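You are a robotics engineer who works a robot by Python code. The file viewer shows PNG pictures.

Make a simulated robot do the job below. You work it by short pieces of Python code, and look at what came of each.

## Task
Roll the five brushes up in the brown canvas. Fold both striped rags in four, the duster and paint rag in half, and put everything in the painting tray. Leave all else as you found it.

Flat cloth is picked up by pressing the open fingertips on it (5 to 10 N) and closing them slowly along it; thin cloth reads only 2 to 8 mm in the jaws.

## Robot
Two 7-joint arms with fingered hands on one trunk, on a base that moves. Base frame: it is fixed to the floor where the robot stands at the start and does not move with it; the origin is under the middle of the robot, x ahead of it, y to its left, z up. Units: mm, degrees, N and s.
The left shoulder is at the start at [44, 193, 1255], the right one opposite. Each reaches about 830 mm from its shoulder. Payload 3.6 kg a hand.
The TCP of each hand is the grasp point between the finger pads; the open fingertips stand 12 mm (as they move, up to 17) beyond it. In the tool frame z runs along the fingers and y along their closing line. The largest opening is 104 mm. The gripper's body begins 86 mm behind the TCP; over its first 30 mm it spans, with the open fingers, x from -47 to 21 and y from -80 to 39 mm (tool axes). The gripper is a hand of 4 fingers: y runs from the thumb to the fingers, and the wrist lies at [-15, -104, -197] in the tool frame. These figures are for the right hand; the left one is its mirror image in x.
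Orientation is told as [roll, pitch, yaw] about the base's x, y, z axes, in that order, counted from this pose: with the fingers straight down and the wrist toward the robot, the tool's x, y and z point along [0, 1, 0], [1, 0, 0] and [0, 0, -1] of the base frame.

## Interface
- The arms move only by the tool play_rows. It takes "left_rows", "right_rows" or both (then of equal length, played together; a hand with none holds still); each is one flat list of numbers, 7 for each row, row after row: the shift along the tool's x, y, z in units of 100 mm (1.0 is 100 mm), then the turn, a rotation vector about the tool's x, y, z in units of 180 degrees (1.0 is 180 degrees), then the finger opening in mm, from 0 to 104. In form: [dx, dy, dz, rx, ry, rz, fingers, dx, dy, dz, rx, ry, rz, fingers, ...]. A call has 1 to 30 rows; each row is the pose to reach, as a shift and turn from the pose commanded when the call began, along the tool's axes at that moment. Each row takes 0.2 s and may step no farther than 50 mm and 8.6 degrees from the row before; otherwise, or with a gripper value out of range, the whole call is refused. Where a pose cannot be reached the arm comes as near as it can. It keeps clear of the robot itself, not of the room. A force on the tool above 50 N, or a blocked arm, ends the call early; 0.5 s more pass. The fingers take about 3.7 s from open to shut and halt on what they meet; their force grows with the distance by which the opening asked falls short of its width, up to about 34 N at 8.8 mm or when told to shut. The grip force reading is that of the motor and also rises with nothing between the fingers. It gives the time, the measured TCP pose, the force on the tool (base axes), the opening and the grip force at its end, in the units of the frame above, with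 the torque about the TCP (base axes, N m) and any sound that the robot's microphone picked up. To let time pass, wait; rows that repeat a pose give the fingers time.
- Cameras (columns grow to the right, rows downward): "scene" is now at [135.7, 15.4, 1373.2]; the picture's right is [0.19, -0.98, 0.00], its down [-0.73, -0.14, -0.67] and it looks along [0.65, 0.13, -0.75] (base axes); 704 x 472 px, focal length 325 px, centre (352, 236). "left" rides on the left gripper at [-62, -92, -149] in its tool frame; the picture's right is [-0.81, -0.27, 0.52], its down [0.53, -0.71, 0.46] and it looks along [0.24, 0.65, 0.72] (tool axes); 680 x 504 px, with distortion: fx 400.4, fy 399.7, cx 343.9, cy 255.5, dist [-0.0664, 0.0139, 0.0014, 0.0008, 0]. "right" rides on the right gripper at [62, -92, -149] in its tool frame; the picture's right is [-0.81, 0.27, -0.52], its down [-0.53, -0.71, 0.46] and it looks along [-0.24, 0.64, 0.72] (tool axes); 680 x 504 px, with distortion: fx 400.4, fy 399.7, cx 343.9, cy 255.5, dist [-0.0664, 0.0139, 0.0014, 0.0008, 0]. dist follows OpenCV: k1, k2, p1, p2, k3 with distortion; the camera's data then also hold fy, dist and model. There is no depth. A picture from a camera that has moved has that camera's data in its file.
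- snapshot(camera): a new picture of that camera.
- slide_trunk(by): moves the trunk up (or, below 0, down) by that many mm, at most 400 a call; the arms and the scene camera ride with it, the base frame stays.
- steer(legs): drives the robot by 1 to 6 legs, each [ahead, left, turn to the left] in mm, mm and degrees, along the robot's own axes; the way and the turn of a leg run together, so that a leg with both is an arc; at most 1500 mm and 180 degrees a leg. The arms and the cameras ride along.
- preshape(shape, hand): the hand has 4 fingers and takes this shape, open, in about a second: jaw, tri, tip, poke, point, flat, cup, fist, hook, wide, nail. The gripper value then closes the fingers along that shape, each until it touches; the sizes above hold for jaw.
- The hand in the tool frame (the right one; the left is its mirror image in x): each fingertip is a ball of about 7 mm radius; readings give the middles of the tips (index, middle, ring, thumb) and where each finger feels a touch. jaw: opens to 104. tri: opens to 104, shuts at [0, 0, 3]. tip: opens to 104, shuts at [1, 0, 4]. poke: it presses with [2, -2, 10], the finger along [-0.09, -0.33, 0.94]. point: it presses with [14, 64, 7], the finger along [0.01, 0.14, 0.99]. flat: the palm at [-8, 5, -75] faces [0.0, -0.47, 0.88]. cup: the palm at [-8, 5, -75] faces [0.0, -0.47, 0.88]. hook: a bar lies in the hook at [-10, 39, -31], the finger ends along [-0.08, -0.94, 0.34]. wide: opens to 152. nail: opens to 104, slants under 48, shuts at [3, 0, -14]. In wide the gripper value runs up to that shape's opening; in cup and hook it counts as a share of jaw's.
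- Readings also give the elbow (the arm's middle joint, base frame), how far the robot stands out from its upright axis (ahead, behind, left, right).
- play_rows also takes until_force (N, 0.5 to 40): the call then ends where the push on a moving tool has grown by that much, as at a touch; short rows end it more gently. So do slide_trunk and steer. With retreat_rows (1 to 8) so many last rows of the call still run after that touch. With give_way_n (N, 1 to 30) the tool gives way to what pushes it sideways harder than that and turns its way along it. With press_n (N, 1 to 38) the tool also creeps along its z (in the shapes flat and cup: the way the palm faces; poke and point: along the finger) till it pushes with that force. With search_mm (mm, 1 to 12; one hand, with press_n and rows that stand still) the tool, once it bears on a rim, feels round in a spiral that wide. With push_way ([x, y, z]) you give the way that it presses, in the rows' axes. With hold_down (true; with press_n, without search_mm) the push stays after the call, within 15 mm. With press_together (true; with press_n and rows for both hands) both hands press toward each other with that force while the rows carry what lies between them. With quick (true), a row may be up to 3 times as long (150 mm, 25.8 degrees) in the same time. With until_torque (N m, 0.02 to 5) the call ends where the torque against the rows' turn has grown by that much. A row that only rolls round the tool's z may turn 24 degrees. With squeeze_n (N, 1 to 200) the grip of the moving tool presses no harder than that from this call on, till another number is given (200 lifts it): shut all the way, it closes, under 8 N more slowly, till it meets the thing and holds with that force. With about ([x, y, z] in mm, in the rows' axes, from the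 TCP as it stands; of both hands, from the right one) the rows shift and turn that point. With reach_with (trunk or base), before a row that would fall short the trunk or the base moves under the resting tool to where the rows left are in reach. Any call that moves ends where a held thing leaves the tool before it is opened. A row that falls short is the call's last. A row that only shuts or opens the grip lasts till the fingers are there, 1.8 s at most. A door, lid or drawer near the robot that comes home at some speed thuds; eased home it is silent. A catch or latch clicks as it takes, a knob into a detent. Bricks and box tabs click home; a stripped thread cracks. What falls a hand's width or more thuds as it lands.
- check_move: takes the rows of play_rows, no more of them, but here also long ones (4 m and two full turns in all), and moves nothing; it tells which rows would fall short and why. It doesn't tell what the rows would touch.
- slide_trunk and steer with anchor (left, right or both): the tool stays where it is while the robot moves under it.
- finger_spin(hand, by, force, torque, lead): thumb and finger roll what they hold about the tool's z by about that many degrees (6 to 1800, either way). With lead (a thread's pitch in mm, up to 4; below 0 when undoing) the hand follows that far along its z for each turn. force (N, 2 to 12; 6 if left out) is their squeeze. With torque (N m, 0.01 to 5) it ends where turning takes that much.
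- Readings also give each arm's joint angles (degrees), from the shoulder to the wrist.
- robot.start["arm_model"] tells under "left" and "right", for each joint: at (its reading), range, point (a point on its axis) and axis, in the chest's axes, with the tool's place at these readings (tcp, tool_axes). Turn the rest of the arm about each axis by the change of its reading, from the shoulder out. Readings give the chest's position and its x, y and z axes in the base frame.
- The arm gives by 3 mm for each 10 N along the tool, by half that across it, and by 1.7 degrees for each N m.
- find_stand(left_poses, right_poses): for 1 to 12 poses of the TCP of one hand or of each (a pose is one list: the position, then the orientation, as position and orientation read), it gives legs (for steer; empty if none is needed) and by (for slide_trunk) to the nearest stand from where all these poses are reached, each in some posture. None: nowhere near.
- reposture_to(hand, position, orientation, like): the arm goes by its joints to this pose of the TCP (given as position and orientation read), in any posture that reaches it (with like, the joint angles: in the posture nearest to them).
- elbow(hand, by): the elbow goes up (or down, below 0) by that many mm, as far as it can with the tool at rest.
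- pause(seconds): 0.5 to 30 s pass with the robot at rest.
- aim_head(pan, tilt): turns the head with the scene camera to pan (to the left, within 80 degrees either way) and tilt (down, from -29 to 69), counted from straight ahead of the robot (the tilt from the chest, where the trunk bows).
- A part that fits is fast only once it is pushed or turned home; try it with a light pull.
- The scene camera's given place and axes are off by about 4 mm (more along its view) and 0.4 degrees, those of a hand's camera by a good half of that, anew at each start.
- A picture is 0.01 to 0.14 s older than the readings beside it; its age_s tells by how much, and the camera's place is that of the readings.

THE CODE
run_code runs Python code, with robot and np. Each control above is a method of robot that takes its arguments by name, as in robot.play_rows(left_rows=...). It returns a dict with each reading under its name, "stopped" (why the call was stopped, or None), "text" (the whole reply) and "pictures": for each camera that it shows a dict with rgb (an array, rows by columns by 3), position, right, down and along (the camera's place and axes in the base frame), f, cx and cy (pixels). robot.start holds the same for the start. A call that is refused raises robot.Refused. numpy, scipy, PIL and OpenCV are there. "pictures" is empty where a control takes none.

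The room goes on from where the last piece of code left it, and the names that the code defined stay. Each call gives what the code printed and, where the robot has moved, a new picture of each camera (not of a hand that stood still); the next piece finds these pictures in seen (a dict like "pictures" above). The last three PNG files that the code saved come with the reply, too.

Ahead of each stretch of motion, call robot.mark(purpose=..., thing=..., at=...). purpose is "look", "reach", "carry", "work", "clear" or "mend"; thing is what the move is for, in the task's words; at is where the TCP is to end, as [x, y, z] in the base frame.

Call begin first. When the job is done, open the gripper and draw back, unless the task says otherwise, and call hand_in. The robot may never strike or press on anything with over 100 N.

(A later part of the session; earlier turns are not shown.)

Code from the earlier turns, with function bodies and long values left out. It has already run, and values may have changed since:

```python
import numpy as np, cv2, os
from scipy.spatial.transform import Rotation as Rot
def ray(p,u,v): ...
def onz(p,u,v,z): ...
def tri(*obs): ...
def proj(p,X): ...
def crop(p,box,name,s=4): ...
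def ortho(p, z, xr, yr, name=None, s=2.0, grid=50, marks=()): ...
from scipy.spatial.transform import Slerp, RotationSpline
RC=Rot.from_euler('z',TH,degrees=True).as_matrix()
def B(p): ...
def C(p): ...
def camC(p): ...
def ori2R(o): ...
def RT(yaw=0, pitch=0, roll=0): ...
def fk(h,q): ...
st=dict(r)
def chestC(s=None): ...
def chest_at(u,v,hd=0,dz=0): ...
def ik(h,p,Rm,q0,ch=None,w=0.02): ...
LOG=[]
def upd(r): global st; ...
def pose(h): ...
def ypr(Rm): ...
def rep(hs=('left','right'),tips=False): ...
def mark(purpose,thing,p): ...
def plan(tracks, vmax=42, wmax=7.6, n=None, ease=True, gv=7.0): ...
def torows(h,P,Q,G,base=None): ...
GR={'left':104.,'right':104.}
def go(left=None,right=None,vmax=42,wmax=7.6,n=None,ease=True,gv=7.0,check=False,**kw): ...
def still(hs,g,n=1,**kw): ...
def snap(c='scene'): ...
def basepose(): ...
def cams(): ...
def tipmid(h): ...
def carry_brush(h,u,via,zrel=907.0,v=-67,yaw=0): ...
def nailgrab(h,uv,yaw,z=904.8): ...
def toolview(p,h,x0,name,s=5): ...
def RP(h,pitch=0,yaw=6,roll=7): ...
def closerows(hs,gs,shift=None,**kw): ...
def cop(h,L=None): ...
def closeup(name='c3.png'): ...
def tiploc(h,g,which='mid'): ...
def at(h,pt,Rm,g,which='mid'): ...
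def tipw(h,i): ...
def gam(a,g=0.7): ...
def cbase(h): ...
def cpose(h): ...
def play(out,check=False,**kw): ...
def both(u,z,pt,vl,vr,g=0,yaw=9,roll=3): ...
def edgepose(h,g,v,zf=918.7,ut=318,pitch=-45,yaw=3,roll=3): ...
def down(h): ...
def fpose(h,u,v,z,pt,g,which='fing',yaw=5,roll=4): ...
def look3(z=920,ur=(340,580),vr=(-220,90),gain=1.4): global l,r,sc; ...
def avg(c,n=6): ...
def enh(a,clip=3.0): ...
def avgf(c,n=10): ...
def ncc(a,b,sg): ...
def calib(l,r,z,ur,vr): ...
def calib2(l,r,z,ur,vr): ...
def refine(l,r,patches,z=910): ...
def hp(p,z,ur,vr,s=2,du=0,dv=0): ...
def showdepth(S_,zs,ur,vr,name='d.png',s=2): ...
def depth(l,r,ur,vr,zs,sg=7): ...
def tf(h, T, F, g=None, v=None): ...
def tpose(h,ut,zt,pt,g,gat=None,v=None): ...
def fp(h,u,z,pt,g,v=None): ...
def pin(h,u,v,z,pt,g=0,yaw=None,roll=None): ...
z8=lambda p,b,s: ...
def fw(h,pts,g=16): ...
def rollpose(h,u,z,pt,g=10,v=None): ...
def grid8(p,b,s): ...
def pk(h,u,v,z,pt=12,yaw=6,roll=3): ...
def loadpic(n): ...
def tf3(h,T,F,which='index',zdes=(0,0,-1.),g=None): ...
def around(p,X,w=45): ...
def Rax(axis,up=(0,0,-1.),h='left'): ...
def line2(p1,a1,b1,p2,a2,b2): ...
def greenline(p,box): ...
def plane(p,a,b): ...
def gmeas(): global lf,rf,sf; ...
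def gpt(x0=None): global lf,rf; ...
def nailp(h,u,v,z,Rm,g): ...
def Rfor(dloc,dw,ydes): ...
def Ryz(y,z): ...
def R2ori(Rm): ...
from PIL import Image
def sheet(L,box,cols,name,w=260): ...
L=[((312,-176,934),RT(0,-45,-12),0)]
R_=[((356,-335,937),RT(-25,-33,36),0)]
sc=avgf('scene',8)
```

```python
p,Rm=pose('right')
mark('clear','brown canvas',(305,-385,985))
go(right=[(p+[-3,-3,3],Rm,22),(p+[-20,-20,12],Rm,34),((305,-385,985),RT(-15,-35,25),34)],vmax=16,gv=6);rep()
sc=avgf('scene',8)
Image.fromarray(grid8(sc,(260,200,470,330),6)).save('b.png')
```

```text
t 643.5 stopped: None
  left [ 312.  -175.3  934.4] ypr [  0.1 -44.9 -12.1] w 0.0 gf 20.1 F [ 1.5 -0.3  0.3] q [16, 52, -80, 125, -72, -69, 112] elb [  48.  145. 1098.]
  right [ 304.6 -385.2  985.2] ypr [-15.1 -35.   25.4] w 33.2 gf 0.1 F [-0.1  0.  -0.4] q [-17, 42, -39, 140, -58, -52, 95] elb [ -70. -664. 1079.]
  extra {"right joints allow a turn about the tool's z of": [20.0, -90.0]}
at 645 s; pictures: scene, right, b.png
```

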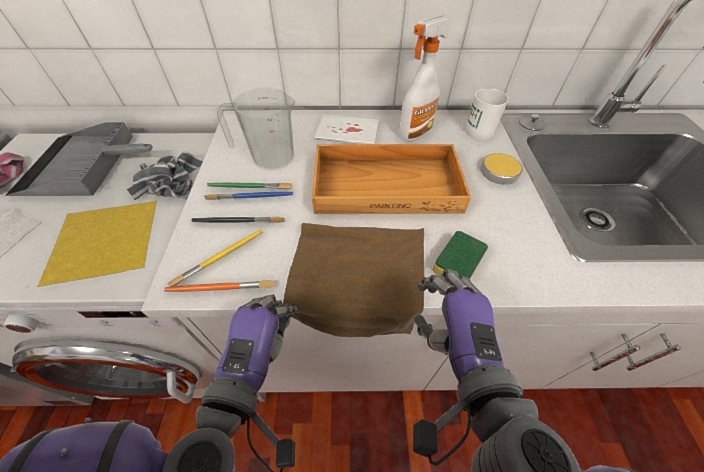

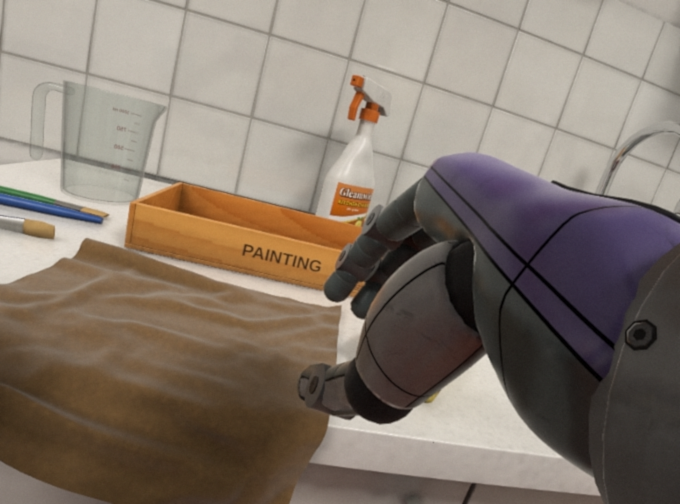

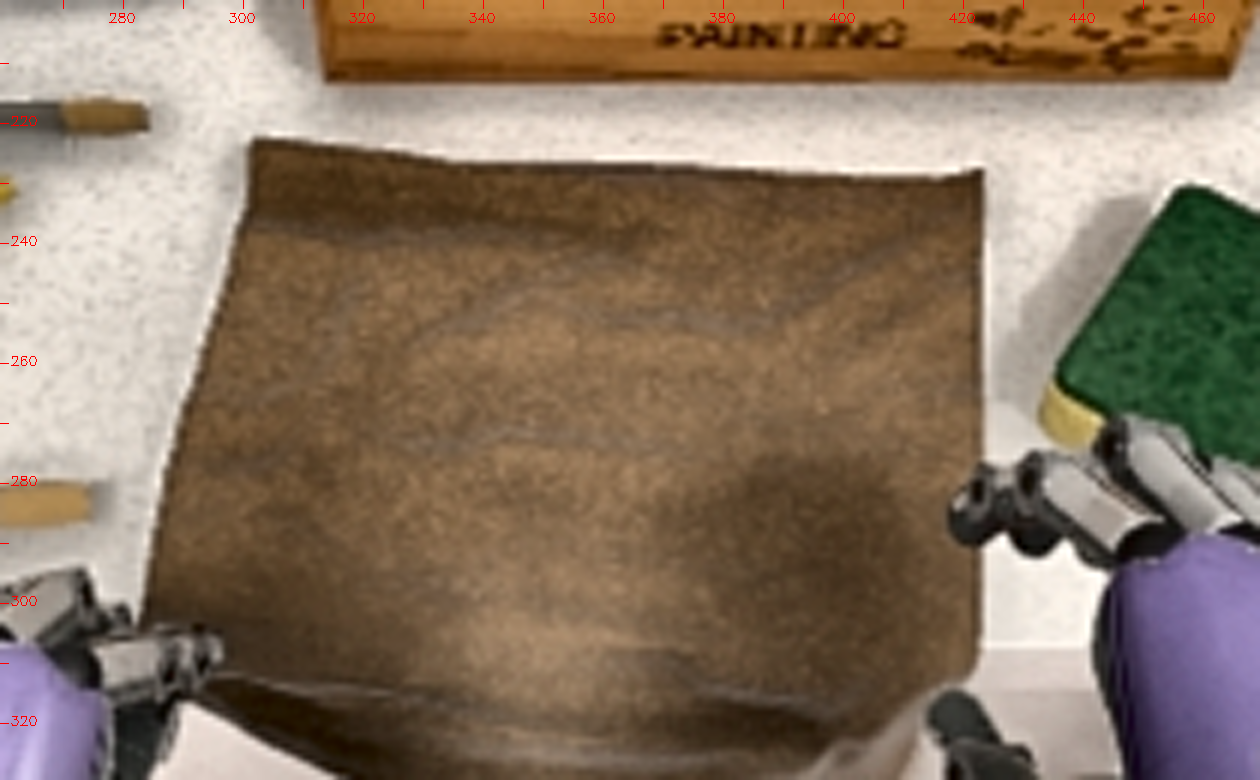

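```python
for i,e in enumerate(LOG[:48]):
    if 'right_position' in e:
        Rm=RC.T@ori2R(e['right_orientation']);p=C(e['right_position']);n=p+Rm@np.array([3,-1,-14.])
        print(i,e['clock'],n.round(1),ypr(Rm),e['right_gripper_width'],e['right_grip_force'],C(e['right_force']).round(1),e.get('right_shape'))
sc=avgf('scene',12)
ortho(sc,912,(280,700),(-540,100),'o.png',s=2.2,grid=20)
```

```text
0 3.3 [ 328.  -501.7 1049.4] [0.1 0.  0.1] 103.6 0.1 [ 0.2 -0.3 -0.1] jaw
1 4.5 [ 328.3 -501.1 1098.6] [-0.   0.1  0.3] 103.6 0.0 [ 0.  -0.6  0.1] jaw
2 6.4 [ 328.  -501.4 1099.6] [0.  0.  0.3] 103.6 0.1 [ 0.2 -0.2  0.1] jaw
3 7.3 [ 327.9 -501.4 1099.7] [-0.  -0.1  0.3] 97.6 0.0 [ 0.2 -0.3  0.2] nail
4 10.9 [ 469.2 -297.3  967.9] [-8.6  0.  -0.5] 24.8 0.1 [ 0.  -0.2 -0.1] nail
5 12.1 [ 472.1 -301.3  921.6] [-9.6 -0.1 -0. ] 25.2 0.0 [ 0.1 -0.   0.2] nail
6 13.1 [ 472.5 -300.9  918. ] [-9.6 -0.1 -0. ] 25.2 0.2 [ 0.4 -0.2  0. ] nail
7 15.5 [ 472.4 -301.1  917.3] [-9.6 -0.2  0.1] 7.3 5.6 [ 1.  -0.8  2.6] nail
8 16.6 [ 472.7 -301.2  940. ] [-9.6 -0.1 -0. ] 7.0 5.0 [ 0.3 -0.2 -0.3] nail
9 18.9 [489.6 -67.6 921.8] [0.1 0.2 0.1] 7.0 5.2 [-0.  -0.1  0. ] nail
10 20.2 [489.6 -68.  922. ] [0.1 0.1 0.2] 22.0 0.1 [-0.  -0.1  0. ] nail
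11 24.0 [ 510.1 -570.9  958.1] [-90.    0.1  -0.2] 24.1 0.1 [ 0.1 -0.1  0.1] nail
12 25.1 [ 515.4 -573.4  918.9] [-90.5  -0.1   0.2] 24.1 0.1 [0.3 0.  0.1] nail
13 25.9 [ 515.1 -573.5  917. ] [-90.5  -0.2   0.3] 24.5 0.1 [ 0.1 -0.6  1.9] nail
14 27.9 [ 515.3 -573.3  916.4] [-90.4  -0.2   0.2] 8.4 5.3 [ 0.6 -0.4  2.7] nail
15 28.9 [ 514.8 -573.1  939.4] [-90.5  -0.2   0.2] 8.0 5.1 [ 0.1 -0.  -0.4] nail
16 33.1 [505.8 -67.3 933.2] [-0.5  0.1  0.1] 7.3 5.2 [ 0.2 -0.5 -0.2] nail
17 34.6 [505.7 -67.3 933.6] [-0.5  0.1  0.1] 19.9 0.2 [ 0.2 -0.3 -0.3] nail
18 38.9 [ 502.  -634.1  948.4] [-89.8   0.1   0.3] 22.8 0.1 [-0.1  0.1  0. ] nail
19 40.1 [ 501.5 -635.7  923.1] [-90.3  -0.6   0. ] 24.1 0.1 [-1.4  1.   8.6] nail
20 40.9 [ 501.4 -635.   924. ] [-90.3  -0.5  -0.3] 22.8 0.0 [-0.7  0.3  3.3] nail
21 43.3 [ 501.2 -634.9  922.2] [-90.3  -0.   -0.2] 5.9 4.9 [ 0.7 -0.3  3.1] nail
22 44.3 [ 500.7 -635.2  944.9] [-90.3   0.   -0.3] 5.6 4.5 [-0.  -0.1 -0.3] nail
23 48.8 [520.3 -67.9 931.4] [-0.   0.  -0.2] 5.6 5.0 [0. 0. 0.] nail
24 50.1 [520.8 -68.  930.9] [ 0.   0.  -0.1] 20.3 0.1 [ 0.  -0.2  0. ] nail
25 54.6 [ 502.8 -669.1  948.4] [-89.7   0.2   0.1] 21.3 0.1 [ 0.1 -0.1  0. ] nail
26 55.5 [ 505.  -669.3  918.7] [-90.2  -0.2  -0.1] 21.3 0.0 [ 0.1 -0.1  0.2] nail
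27 56.5 [ 505.  -669.5  917.1] [-90.2  -0.4   0. ] 21.7 0.1 [ 0.5 -0.1  2.3] nail
28 58.5 [ 505.  -668.9  917.1] [-90.2  -0.3   0. ] 8.4 5.0 [ 0.1 -0.3  2.3] nail
29 59.6 [ 504.3 -669.1  940.5] [-90.2  -0.2   0. ] 8.0 5.1 [ 0.2 -0.4 -0.2] nail
30 64.2 [499.7 -67.8 930.3] [-0.8  0.1  0.4] 7.7 5.3 [ 0.3 -0.1  0.2] nail
31 65.6 [499.6 -67.2 930.5] [-0.8  0.1  0.4] 19.6 0.0 [ 0.2 -0.3  0.2] nail
32 66.8 [544.3 -61.3 969. ] [-0.3  0.1 -0.4] 22.4 0.1 [ 0.1 -0.3 -0.2] nail
33 68.5 [622.6 -50.9 919.7] [ 0.2 -6.  -0. ] 22.4 0.0 [ 0.   0.  -0.1] nail
34 69.2 [622.5 -50.9 918.7] [ 0.3 -6.   0.1] 22.8 0.0 [-0.8 -0.1  3.4] nail
35 71.0 [622.5 -50.9 918. ] [ 0.2 -6.1  0.1] 6.6 4.9 [-0.3 -0.4  3.5] nail
36 72.1 [623.1 -51.3 940.3] [ 0.2 -6.   0.1] 6.3 5.0 [ 0.   0.  -0.1] nail
37 73.7 [515.3 -66.7 932.2] [ 0.2  0.1 -0.2] 6.3 5.2 [ 0.1 -0.1  0.2] nail
38 75.3 [515.4 -66.8 932.6] [ 0.2  0.  -0.2] 18.2 0.0 [ 0.1 -0.   0.2] nail
39 76.7 [ 549.  -130.4  999.7] [ 6.  -0.2  7.3] 33.9 0.0 [-0.1  0.1 -0.1] nail
40 77.6 [ 549.  -130.4  999.3] [ 6.  -0.1  7.2] 92.4 0.0 [0.1 0.1 0.1] jaw
41 81.2 [ 570.  -131.2  950.2] [ 6.  -0.1  7.2] 29.0 0.0 [ 0.1 -0.3 -0.2] jaw
42 82.3 [ 570.7 -130.7  937.8] [ 6.  -1.9  6.3] 29.0 0.0 [0.1 0.1 1.4] jaw
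43 83.5 [ 570.9 -130.1  937.4] [ 6.  -1.9  6.3] 30.4 0.0 [ 0.2 -0.7  6.3] jaw
44 86.8 [ 564.6 -129.1  935.5] [ 6.  -2.3  6.4] 3.8 20.1 [ 0.9 -0.3  5.8] jaw
45 88.8 [ 573.1 -131.   937.5] [ 6.  -1.9  5.9] 38.8 18.5 [-0.1  0.8  5.1] jaw
46 90.4 [ 571.9 -131.4  934.9] [ 6.1 -5.8  5.5] 15.4 7.9 [ 1.3 -0.1  2.8] jaw
47 92.3 [ 564.9 -129.5  958.1] [9.1 3.8 3.6] 34.6 0.0 [-0.1 -0.1  0.1] jaw
Traceback (most recent call last):
  File "code213", line 6, in <module>
    ortho(sc,912,(280,700),(-540,100),'o.png',s=2.2,grid=20)
    ~~~~~^^^^^^^^^^^^^^^^^^^^^^^^^^^^^^^^^^^^^^^^^^^^^^^^^^^
  File "code2", line 56, in ortho
    Image.fromarray(a).save(name); return a
    ~~~~~~~~~~~~~~~^^^
TypeError: Cannot handle this data type: (1, 1, 3), <f4
at 650 s; pictures: none, as the robot has not moved
```

```python
def u8(p,gain=1.0):
    q=dict(p);q['rgb']=np.clip(p['rgb']*gain,0,255).astype(np.uint8);return q
_=ortho(u8(sc),914,(280,700),(-540,100),'o.png',s=2.2,grid=20)
```

```text
at 650 s; pictures: o.png
```

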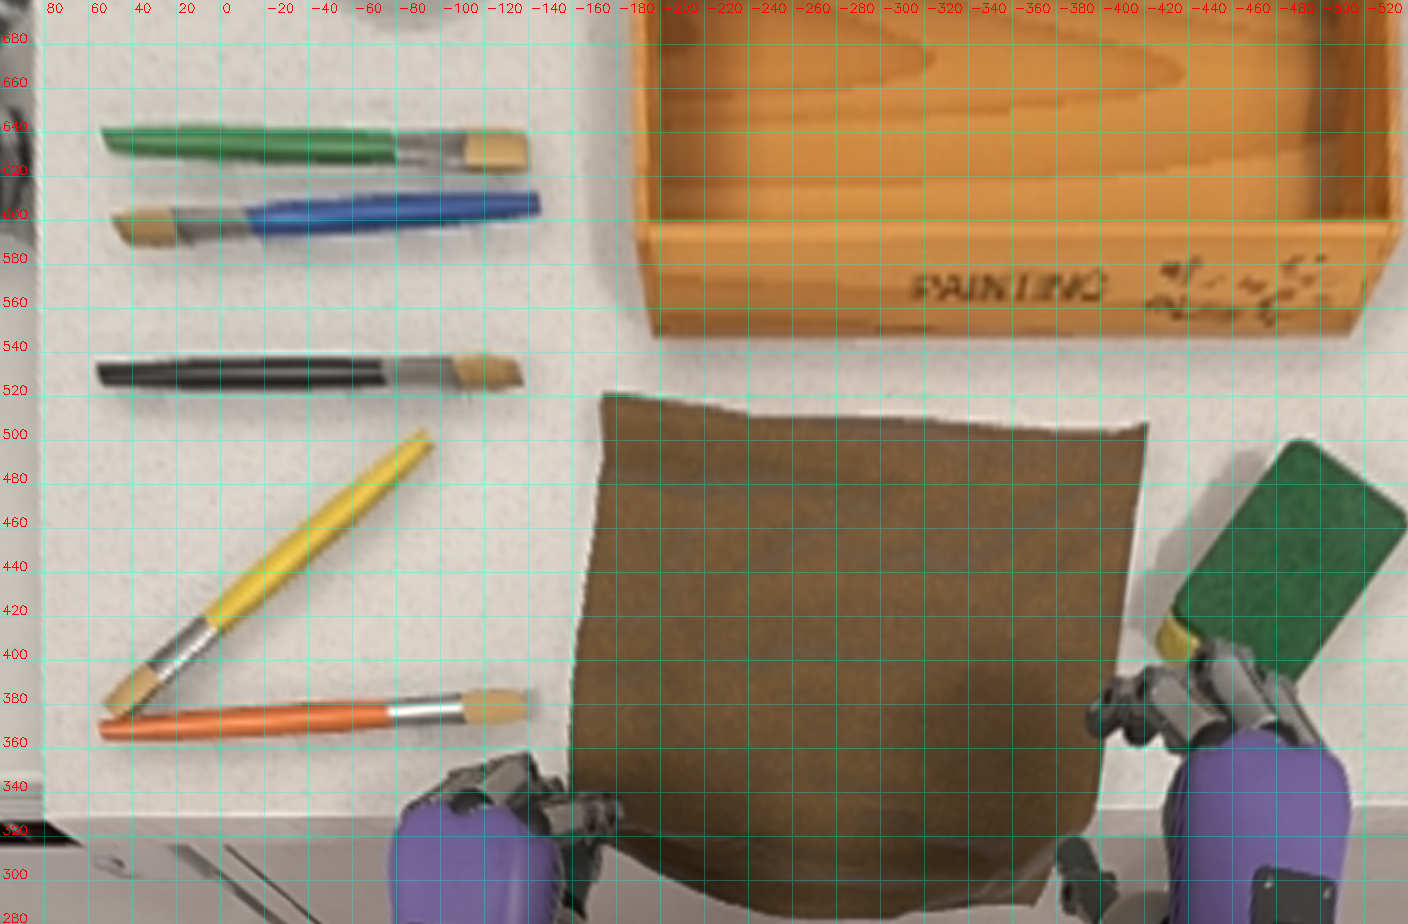

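```python
YR=[0,0]
mark('work','brown canvas',(480,-335,922))
go(right=[((400,-365,985),RT(-8,-12,10),24),fp('right',458,935,5,14,-342),fp('right',462,922,6,14,-340)],vmax=32)
go(right=[fp('right',462,916,6,14,-340)],until_force=2.0,n=3,ease=False);rep(['right'],tips=True)
```

```text
STOPPED stopped in row 3 (right hand): the force on the tool changed by as much as was asked; the commanded pose now lies on the row's line, as far along as the tool got
t 653.4 stopped: stopped in row 3 (right hand): the force on the tool changed by as much as was asked; the commanded pose now lies on the row's line, as far along as the tool got
  right [ 449.1 -340.8  924.4] ypr [-0.1  6.1 -0.1] w 14.3 gf 0.1 F [-0.5 -0.5  1.8] q [36, 20, -44, 105, 12, -89, 46] elb [ 172. -556. 1054.]
    tips [[4.7, 12.1, 3.9], [-10.9, 14.0, 4.5], [-26.9, 14.9, 0.2], [-0.3, -14.7, 3.4]] -> [[460.7, -336.1, 919.2], [462.5, -351.7, 918.5], [463.8, -367.7, 922.7], [434.1, -341.0, 922.6]] {}
  extra {"right joints allow a turn about the tool's z of": [80.0, -160.0], 'stopped in row 3 (right hand)': "the force on the tool changed by as much as was asked; the commanded pose now lies on the row's line, as far along as the tool got"}
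at 654 s; pictures: scene, right
```

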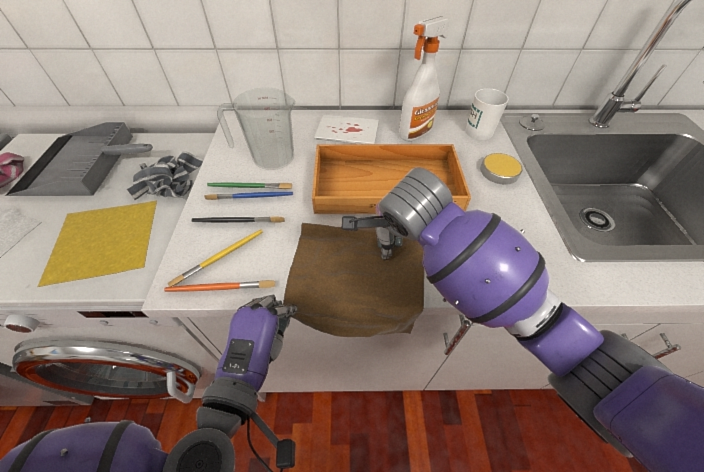

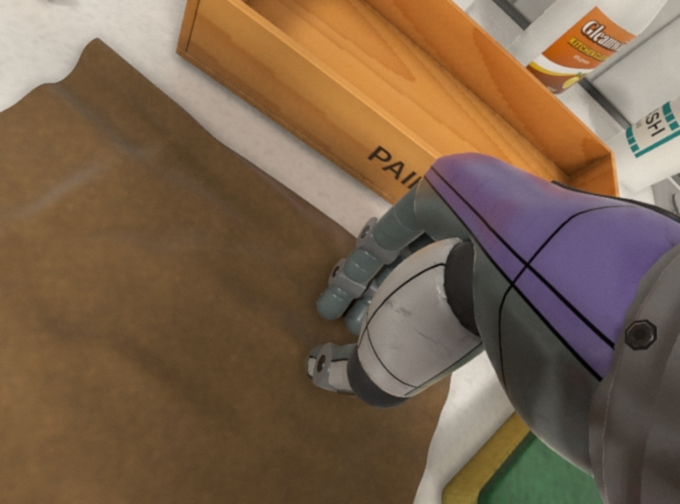

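```python
p,Rm=pose('right')
R2=Rot.from_euler('z',4,degrees=True).as_matrix()@Rm
mark('work','brown canvas',p+[29,3,0])
go(right=[(p+[0,0,-0.9],Rm,14),(p+[29,3,-0.9],R2,14)],left=[((312,-176,932),None,0),((311,-184,922),RT(0,-50,-8),0)],vmax=6);rep()
p,Rm=pose('left')
mark('clear','brown canvas',(300,-120,985))
go(left=[(p+[-4,2,0],Rm,16),(p+[-26,14,12],Rm,26),((315,-110,990),RT(0,-28,-4),26)],vmax=24,gv=8);rep(['left'])
r=upd(robot.preshape(shape='nail',hand='left'));GR['left']=st['left_gripper_width'];rep(['left'],tips=True)
sc=avgf('scene',10)
_=ortho(u8(sc),914,(280,700),(-540,100),'o.png',s=2.2,grid=20)
```

```text
t 655.4 stopped: None
  left [ 311.1 -184.1  921.9] ypr [  0.  -49.7  -8.3] w 0.0 gf 19.7 F [1.6 0.  0.3] q [14, 46, -81, 119, -79, -73, 112] elb [  43.  122. 1075.]
  right [ 478.6 -337.7  924.5] ypr [ 3.7  5.7 -0.2] w 15.0 gf 0.1 F [-0.1 -0.2  0.2] q [40, 18, -43, 98, 15, -85, 40] elb [ 190. -550. 1064.]
  extra {"left joints allow a turn about the tool's z of": [270.0, -20.0], "right joints allow a turn about the tool's z of": [90.0, -120.0]}
t 659.3 stopped: None
  left [ 302.6 -122.9  977.8] ypr [ -0.2 -32.   -4.2] w 24.5 gf 0.0 F [ 1.1 -0.8  0.4] q [58, 61, -119, 144, -44, -88, 109] elb [ 135.  177. 1189.]
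  extra {'left hand out of reach, approached as far as the arm can': 'row 8 (row 8: joint 4 at its end (1 is at the shoulder); short by 8.0 mm and 2.0 degrees)', "left joints allow a turn about the tool's z of": [80.0, -70.0]}
t 660.3 stopped: None
  left [ 302.6 -123.1  977.6] ypr [ -0.2 -32.2  -4.2] w 96.2 gf 0.1 F [ 0.9 -0.6  0.3] q [58, 61, -119, 144, -44, -88, 110] elb [ 136.  177. 1188.]
    tips [[-1.7, 56.2, 2.7], [9.4, -3.3, -43.8], [25.3, -6.9, -51.3], [0.1, -58.6, 1.8]] -> [[351.5, -125.2, 1005.4], [276.9, -110.5, 1012.2], [270.6, -94.0, 1015.6], [254.0, -123.0, 944.8]] {}
at 662 s; pictures: scene, right, left, o.png
```

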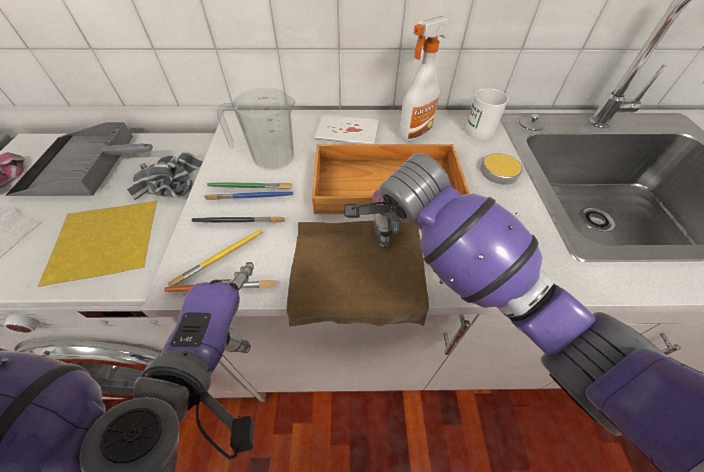

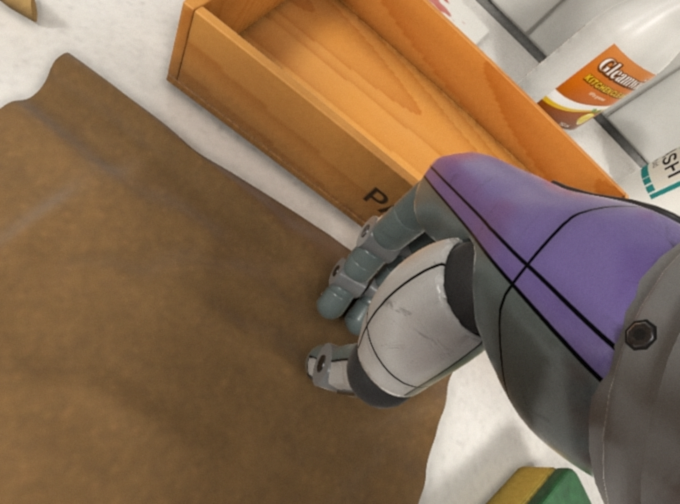

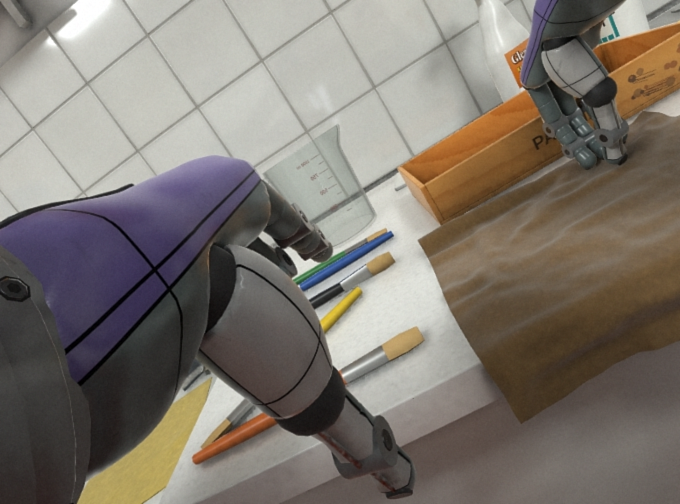

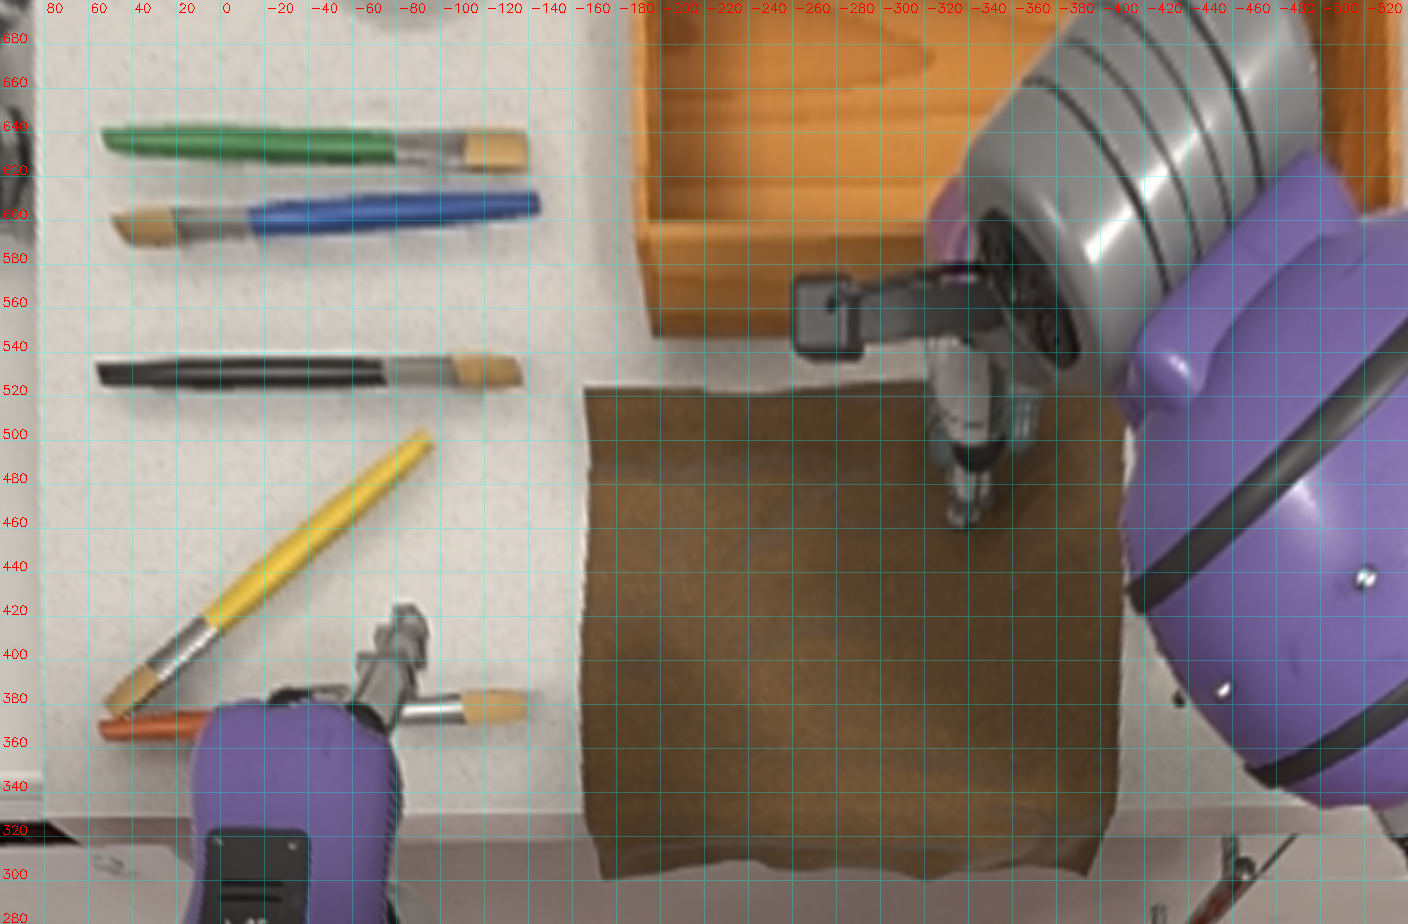

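```python
mark('work','brown canvas',(481,-283,924))
go(right=[fp('right',488,927,6,14,-328),fp('right',478,927,6,14,-290),fp('right',476,920,6,14,-282)],vmax=16)
go(right=[fp('right',476,916.6,6,14,-282),fp('right',476,916.6,6,14,-282)],n=2,ease=False);rep(['right'],tips=True)
go(right=[fp('right',494,916.6,6,14,-282)],vmax=5,ease=False);rep(['right'],tips=True)
p,Rm=pose('right')
mark('reach','orange brush',(374,-44,945))
Rb=RT(-3,0,0)
go(right=[(p+[-3,0,25],Rm,14),((440,-400,1000),RT(0,-5,10),20),((400,-500,1010),RT(0,-15,15),24)],
   left=[((325,-100,985),RT(0,-24,-3),80),((360,-55,975),RT(-2,-8,0),45),nailp('left',374,-44,952,Rb,24)],vmax=32,gv=9);rep(tips=True)
pl=avgf('left',4);sc=avgf('scene',8)
_=ortho(u8(sc),914,(280,700),(-540,100),'o.png',s=2.2,grid=20)
_=ortho(u8(pl,1.3),917,(320,560),(-220,80),'ol.png',s=3,grid=20)
```

```text
t 664.4 stopped: None
  right [ 462.5 -281.4  923.9] ypr [0.2 5.8 0.4] w 15.4 gf 0.1 F [0.3 0.4 3.4] q [40, 11, -47, 97, 8, -89, 47] elb [ 192. -506. 1056.]
    tips [[5.5, 13.5, 4.3], [-10.9, 14.0, 4.5], [-26.9, 14.9, 0.2], [-0.3, -14.7, 3.4]] -> [[475.5, -275.9, 918.3], [476.0, -292.3, 917.9], [477.4, -308.3, 922.0], [447.6, -281.8, 922.0]] {}
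  extra {"right joints allow a turn about the tool's z of": [70.0, -130.0]}
t 665.8 stopped: None
  right [ 480.  -281.9  923.9] ypr [-0.1  6.2  0. ] w 15.0 gf 0.0 F [-1.4 -0.1  4.5] q [42, 9, -46, 92, 9, -88, 46] elb [ 203. -499. 1063.]
    tips [[5.5, 13.5, 4.3], [-10.9, 14.0, 4.5], [-26.9, 14.9, 0.2], [-0.3, -14.7, 3.4]] -> [[493.0, -276.4, 918.2], [493.4, -292.8, 917.9], [494.8, -308.8, 922.1], [465.0, -282.2, 922.1]] {}
  extra {"right joints allow a turn about the tool's z of": [80.0, -120.0]}
t 666.6 stopped: None
  left [ 304.7 -122.1  977.4] ypr [ -0.2 -31.7  -4.3] w 91.7 gf 0.1 F [ 1.2 -0.6  0.2] q [58, 62, -119, 144, -44, -88, 110] elb [ 136.  178. 1190.]
    tips [[-0.2, 53.7, 3.6], [8.3, -4.2, -47.7], [25.8, -7.1, -56.3], [0.0, -53.8, 2.9]] -> [[352.3, -122.8, 1002.6], [276.5, -110.2, 1015.1], [270.3, -92.0, 1019.8], [260.4, -122.2, 946.7]] {}
  right [ 479.6 -282.4  930.6] ypr [-0.2  6.3 -0.1] w 16.1 gf 0.0 F [-0.3 -0.2  0. ] q [42, 9, -46, 93, 9, -89, 46] elb [ 205. -500. 1064.]
    tips [[5.8, 16.0, 3.9], [-10.9, 14.0, 4.5], [-26.9, 14.9, 0.2], [-0.3, -14.7, 3.4]] -> [[495.0, -276.6, 925.0], [492.9, -293.3, 924.6], [494.3, -309.3, 928.8], [464.6, -282.6, 928.8]] {}
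  extra {'left hand out of reach, approached as far as the arm can': 'row 1 (row 1: joint 4 at its end (1 is at the shoulder); short by 7.0 mm and 2.0 degrees)', "left joints allow a turn about the tool's z of": [80.0, -70.0], "right joints allow a turn about the tool's z of": [70.0, -120.0]}
at 667 s; pictures: scene, right, left, o.png, ol.png
```

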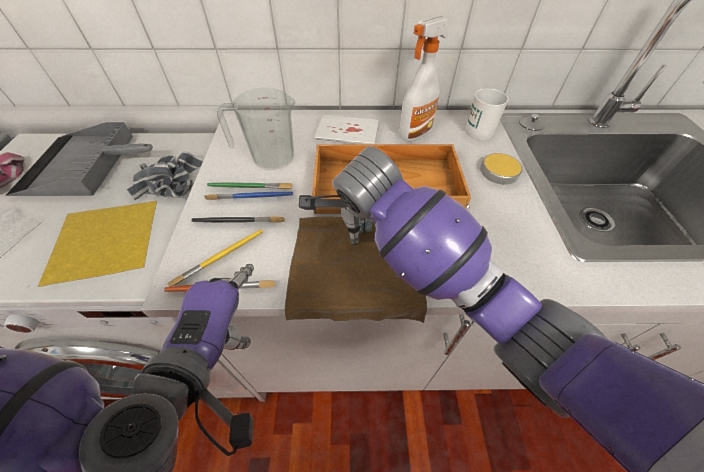

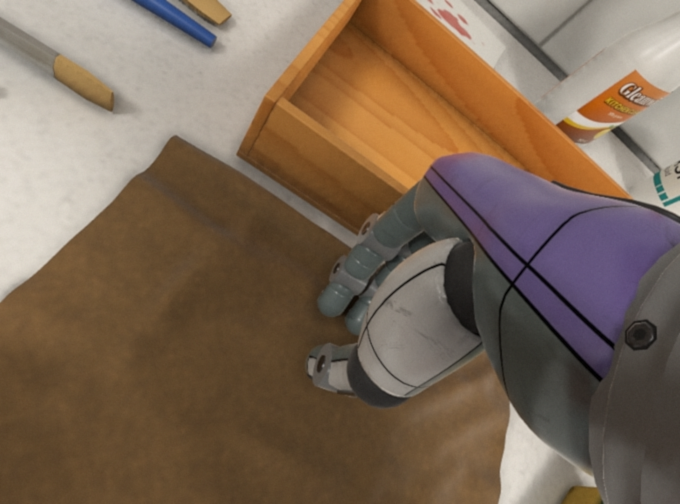

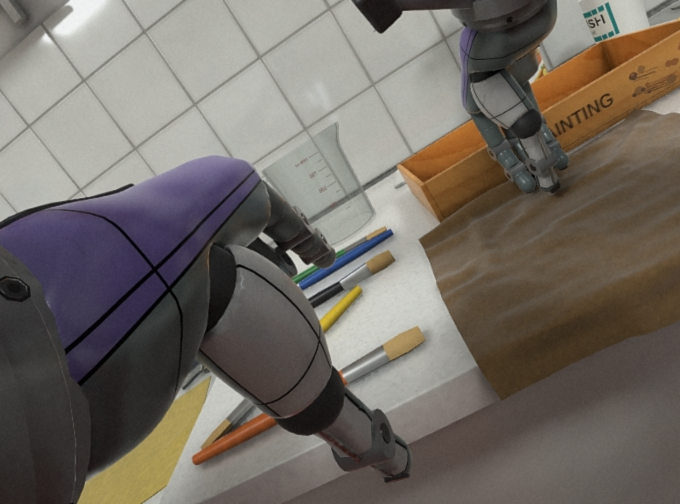

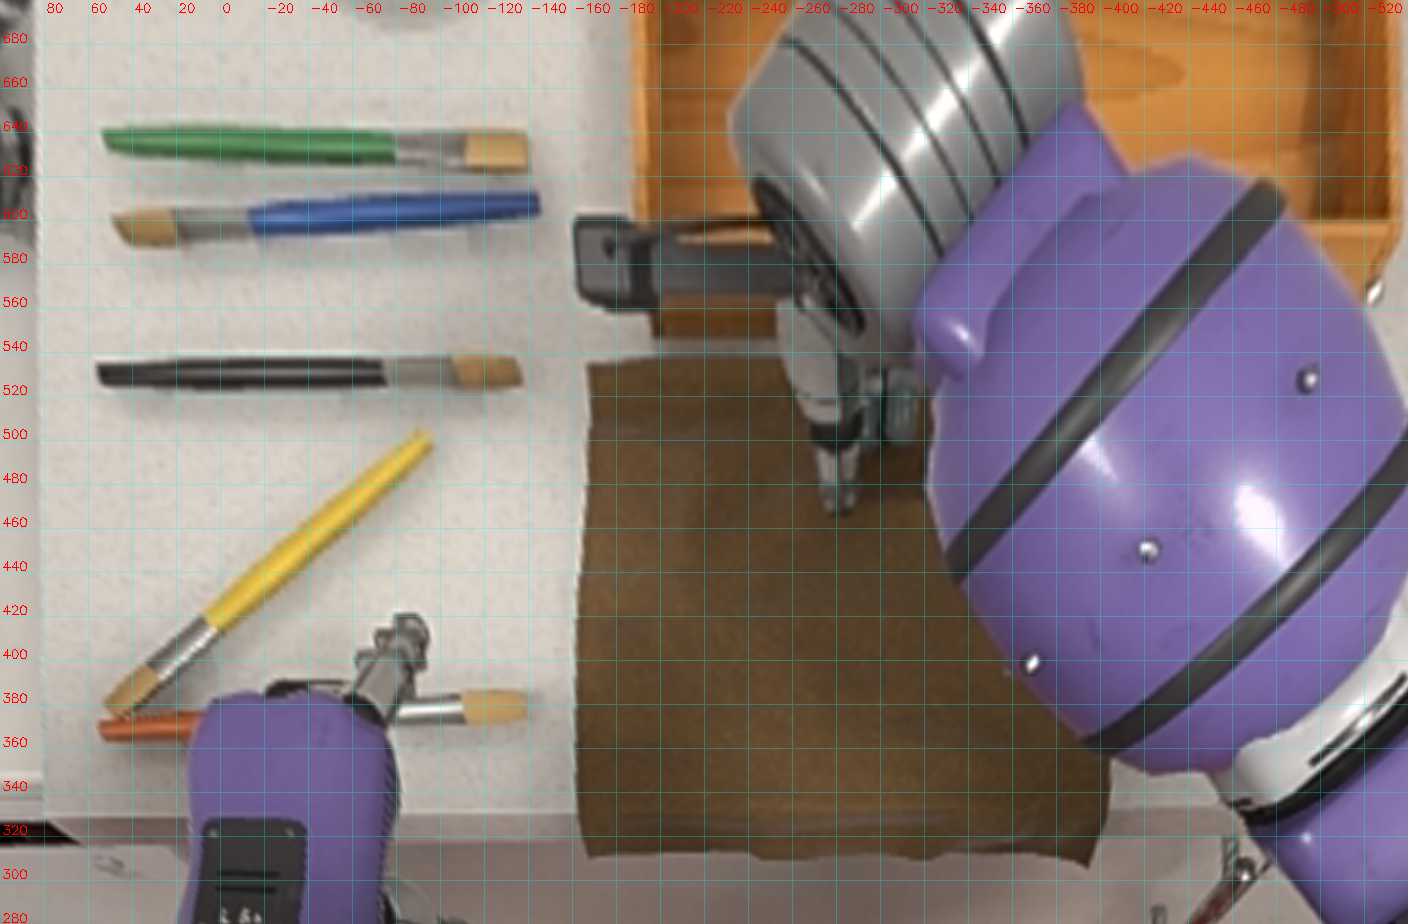

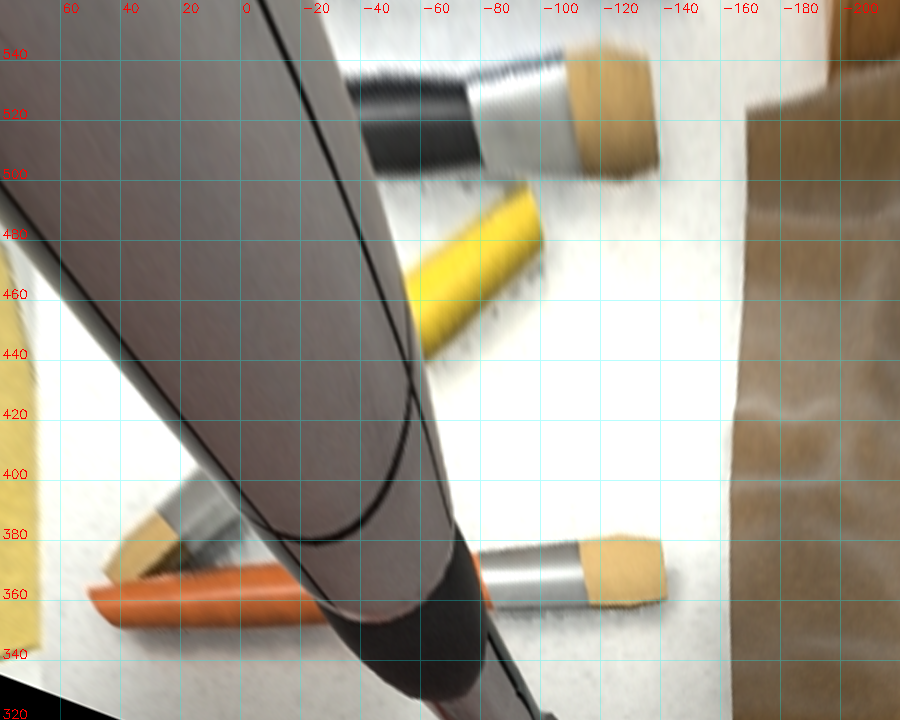

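```python
GR['left']=st['left_gripper_width'];GR['right']=14
p,Rm=pose('right')
Rb=RT(-3.5,0,0)
Rw=[(p+[-3,-5,22],Rm,14),((440,-400,1000),RT(0,-5,10),20),((430,-500,1010),RT(0,-12,15),24)]
Lw=[((330,-108,975),RT(0,-28,-3),78),((365,-62,968),RT(-2,-10,0),45),nailp('left',366,-44,952,Rb,24)]
go(right=Rw,left=Lw,vmax=32,gv=9,check=True)
mark('reach','orange brush',(366,-47,938))
go(right=Rw,left=Lw,vmax=32,gv=9);rep(tips=True)
pl=avgf('left',4);sc=avgf('scene',8)
_=ortho(u8(sc),914,(280,700),(-540,100),'o.png',s=2.2,grid=20)
_=ortho(u8(pl,1.3),917,(320,560),(-220,80),'ol.png',s=3,grid=20)
```

```text
11 rows; every row is in reach
left fingertips at the last pose, as now bent (base frame): [[413.0, 86.0, 934.0], [356.0, 79.0, 985.0], [349.0, 95.0, 994.0], [309.0, 59.0, 935.0]]
right fingertips at the last pose, as now bent (base frame): [[575.0, -334.0, 1012.0], [580.0, -350.0, 1007.0], [586.0, -365.0, 1007.0], [549.0, -349.0, 1005.0]]
t 669.6 stopped: None
  left [367.1 -40.7 937.5] ypr [-3.2 -0.3 -0.3] w 26.2 gf 1.2 F [ 0.  -0.5  0.5] q [83, 71, -112, 129, 20, -54, 83] elb [ 131.  203. 1265.]
    tips [[-1.7, 19.4, -14.5], [9.5, -2.9, -48.1], [25.0, -7.4, -55.2], [-2.4, -19.9, -14.9]] -> [[386.3, -43.4, 952.1], [364.5, -30.8, 985.5], [360.8, -15.1, 992.5], [347.0, -41.9, 952.3]] {}
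  right [ 430.6 -499.5 1010.9] ypr [  0.1 -11.9  14.9] w 24.8 gf 0.0 F [-0.1  0.1 -0.2] q [10, 51, -11, 126, 35, -58, 42] elb [  47. -709. 1110.]
    tips [[6.5, 19.1, 3.9], [-10.9, 18.6, 2.8], [-28.4, 20.6, 0.0], [0.0, -20.3, 3.0]] -> [[449.7, -492.2, 1012.8], [450.0, -509.2, 1009.3], [452.3, -526.9, 1008.0], [411.4, -498.7, 1003.9]] {}
  extra {"left joints allow a turn about the tool's z of": [30.0, -110.0], "right joints allow a turn about the tool's z of": [70.0, -210.0]}
at 670 s; pictures: scene, right, left, o.png, ol.png
```

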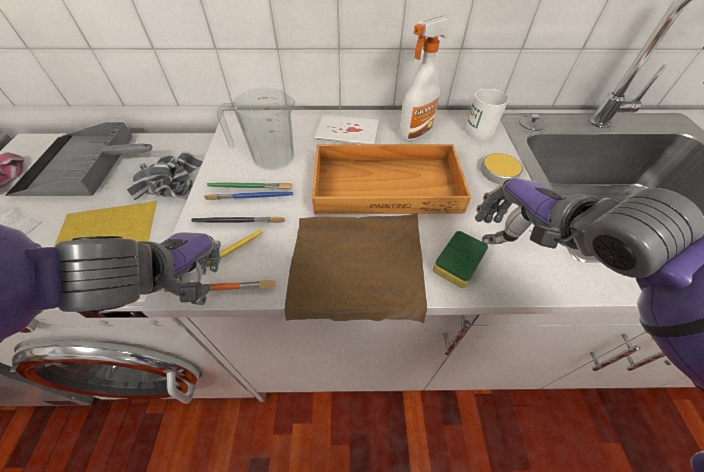

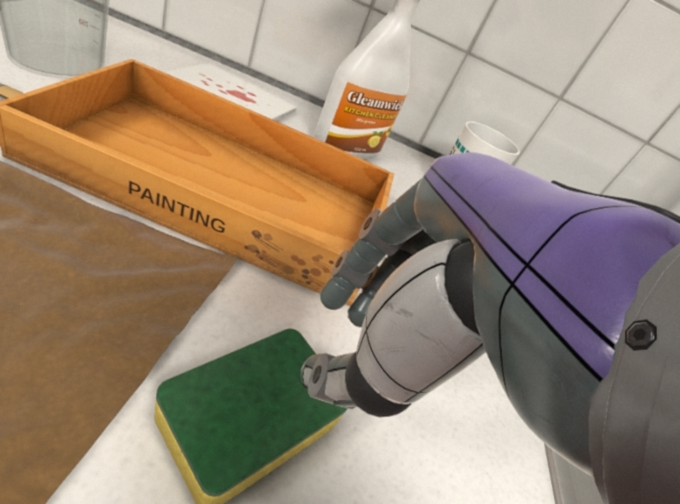

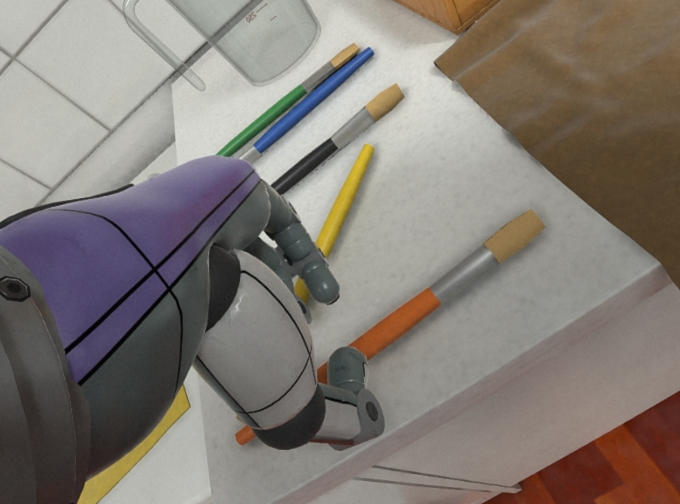

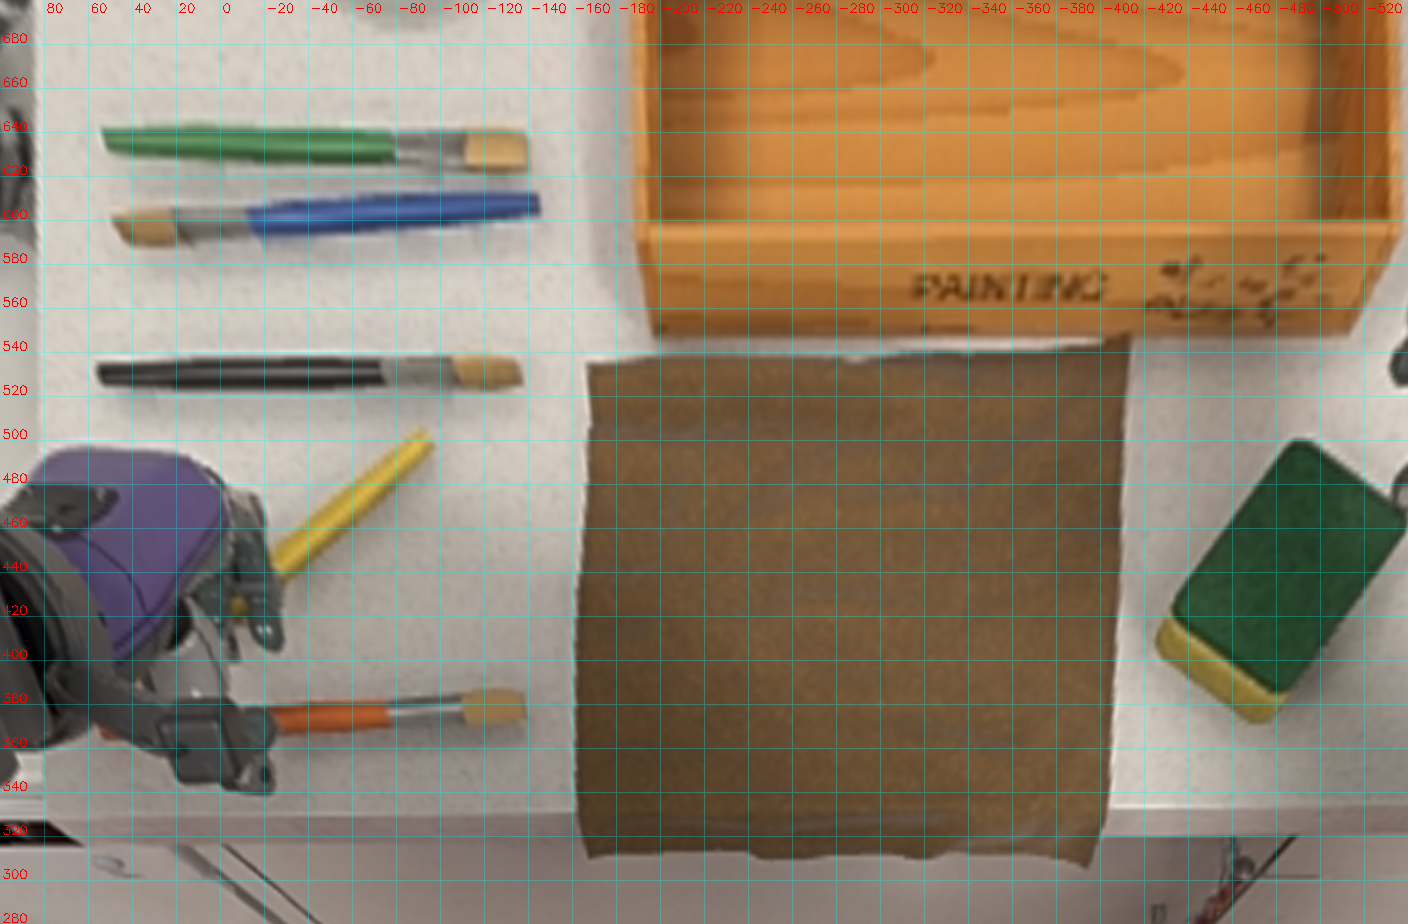

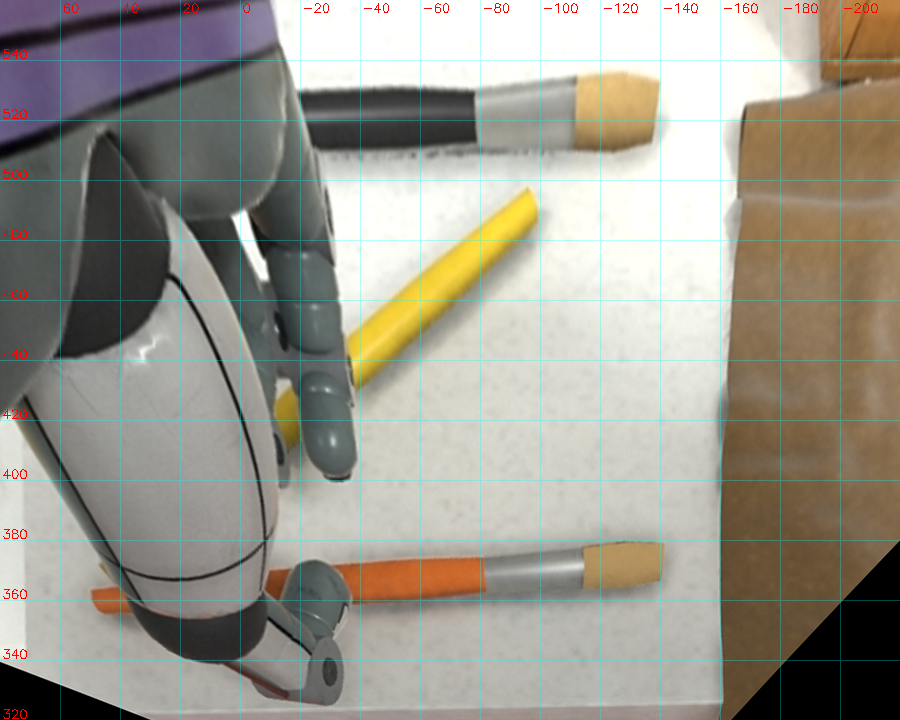

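```python
def pickb(name,u,v,yaw,via=(),g=23,z0=918.5):
    Rb=RT(yaw,0,0)
    mark('reach',name,nailp('left',u,v,917,Rb,g)[0])
    if via: go(left=list(via)+[nailp('left',u,v,936,Rb,g)],vmax=36)
    go(left=[nailp('left',u,v,z0,Rb,g)],vmax=12,until_force=3)
    still('left',g,1,press_n=3)
    still('left',0,2,press_n=3,squeeze_n=5)
    print(name,'grip',st['left_gripper_width'],st['left_grip_force'],(pose('left')[0]+pose('left')[1]@np.array([-3,-1,-14.])).round(1))
    mark('carry',name,(398,-289,915))
    p,Rm=pose('left');go(left=[(p+[0,0,24],Rm,0)],n=3,ease=False)
    print('  lifted',st['left_gripper_width'],st['left_grip_force'],st['stopped'])
def placeb(name,u,v,z,yaw=0,zc=952):
    Rb=RT(yaw,0,0);p,Rm=pose('left');n=p+Rm@np.array([-3,-1,-14.])
    mark('carry',name,nailp('left',u,v,z,Rb,0)[0])
    mid=(n[:2]*0.75+np.array([u,v])*0.25)
    Rmid=Slerp([0,1],Rot.from_matrix([Rm,Rb]))(0.4).as_matrix()
    go(left=[nailp('left',mid[0],mid[1],zc+6,Rmid,0),nailp('left',u,v+18,zc,Rb,0),nailp('left',u,v,z,Rb,0)],vmax=32)
    print('  at',(pose('left')[0]+pose('left')[1]@np.array([-3,-1,-14.])).round(1),st['left_gripper_width'],st['stopped'])
pickb('orange brush',366.3,-45.5,3.9,via=[nailp('left',366.3,-45,944,RT(1,0,0),23)])
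if 3<st['left_gripper_width']<14:
    placeb('orange brush',384,-286,922)
pl=avgf('left',3)
_=ortho(u8(pl,1.3),919,(320,560),(-440,-140),'ol.png',s=3,grid=20)
```

```text
orange brush grip 7.0 4.8 [366.  -45.8 917.2]
  lifted 7.0 4.5 None
  at [ 385.4 -286.1  920.8] 6.6 None
at 678 s; pictures: scene, left, ol.png
```

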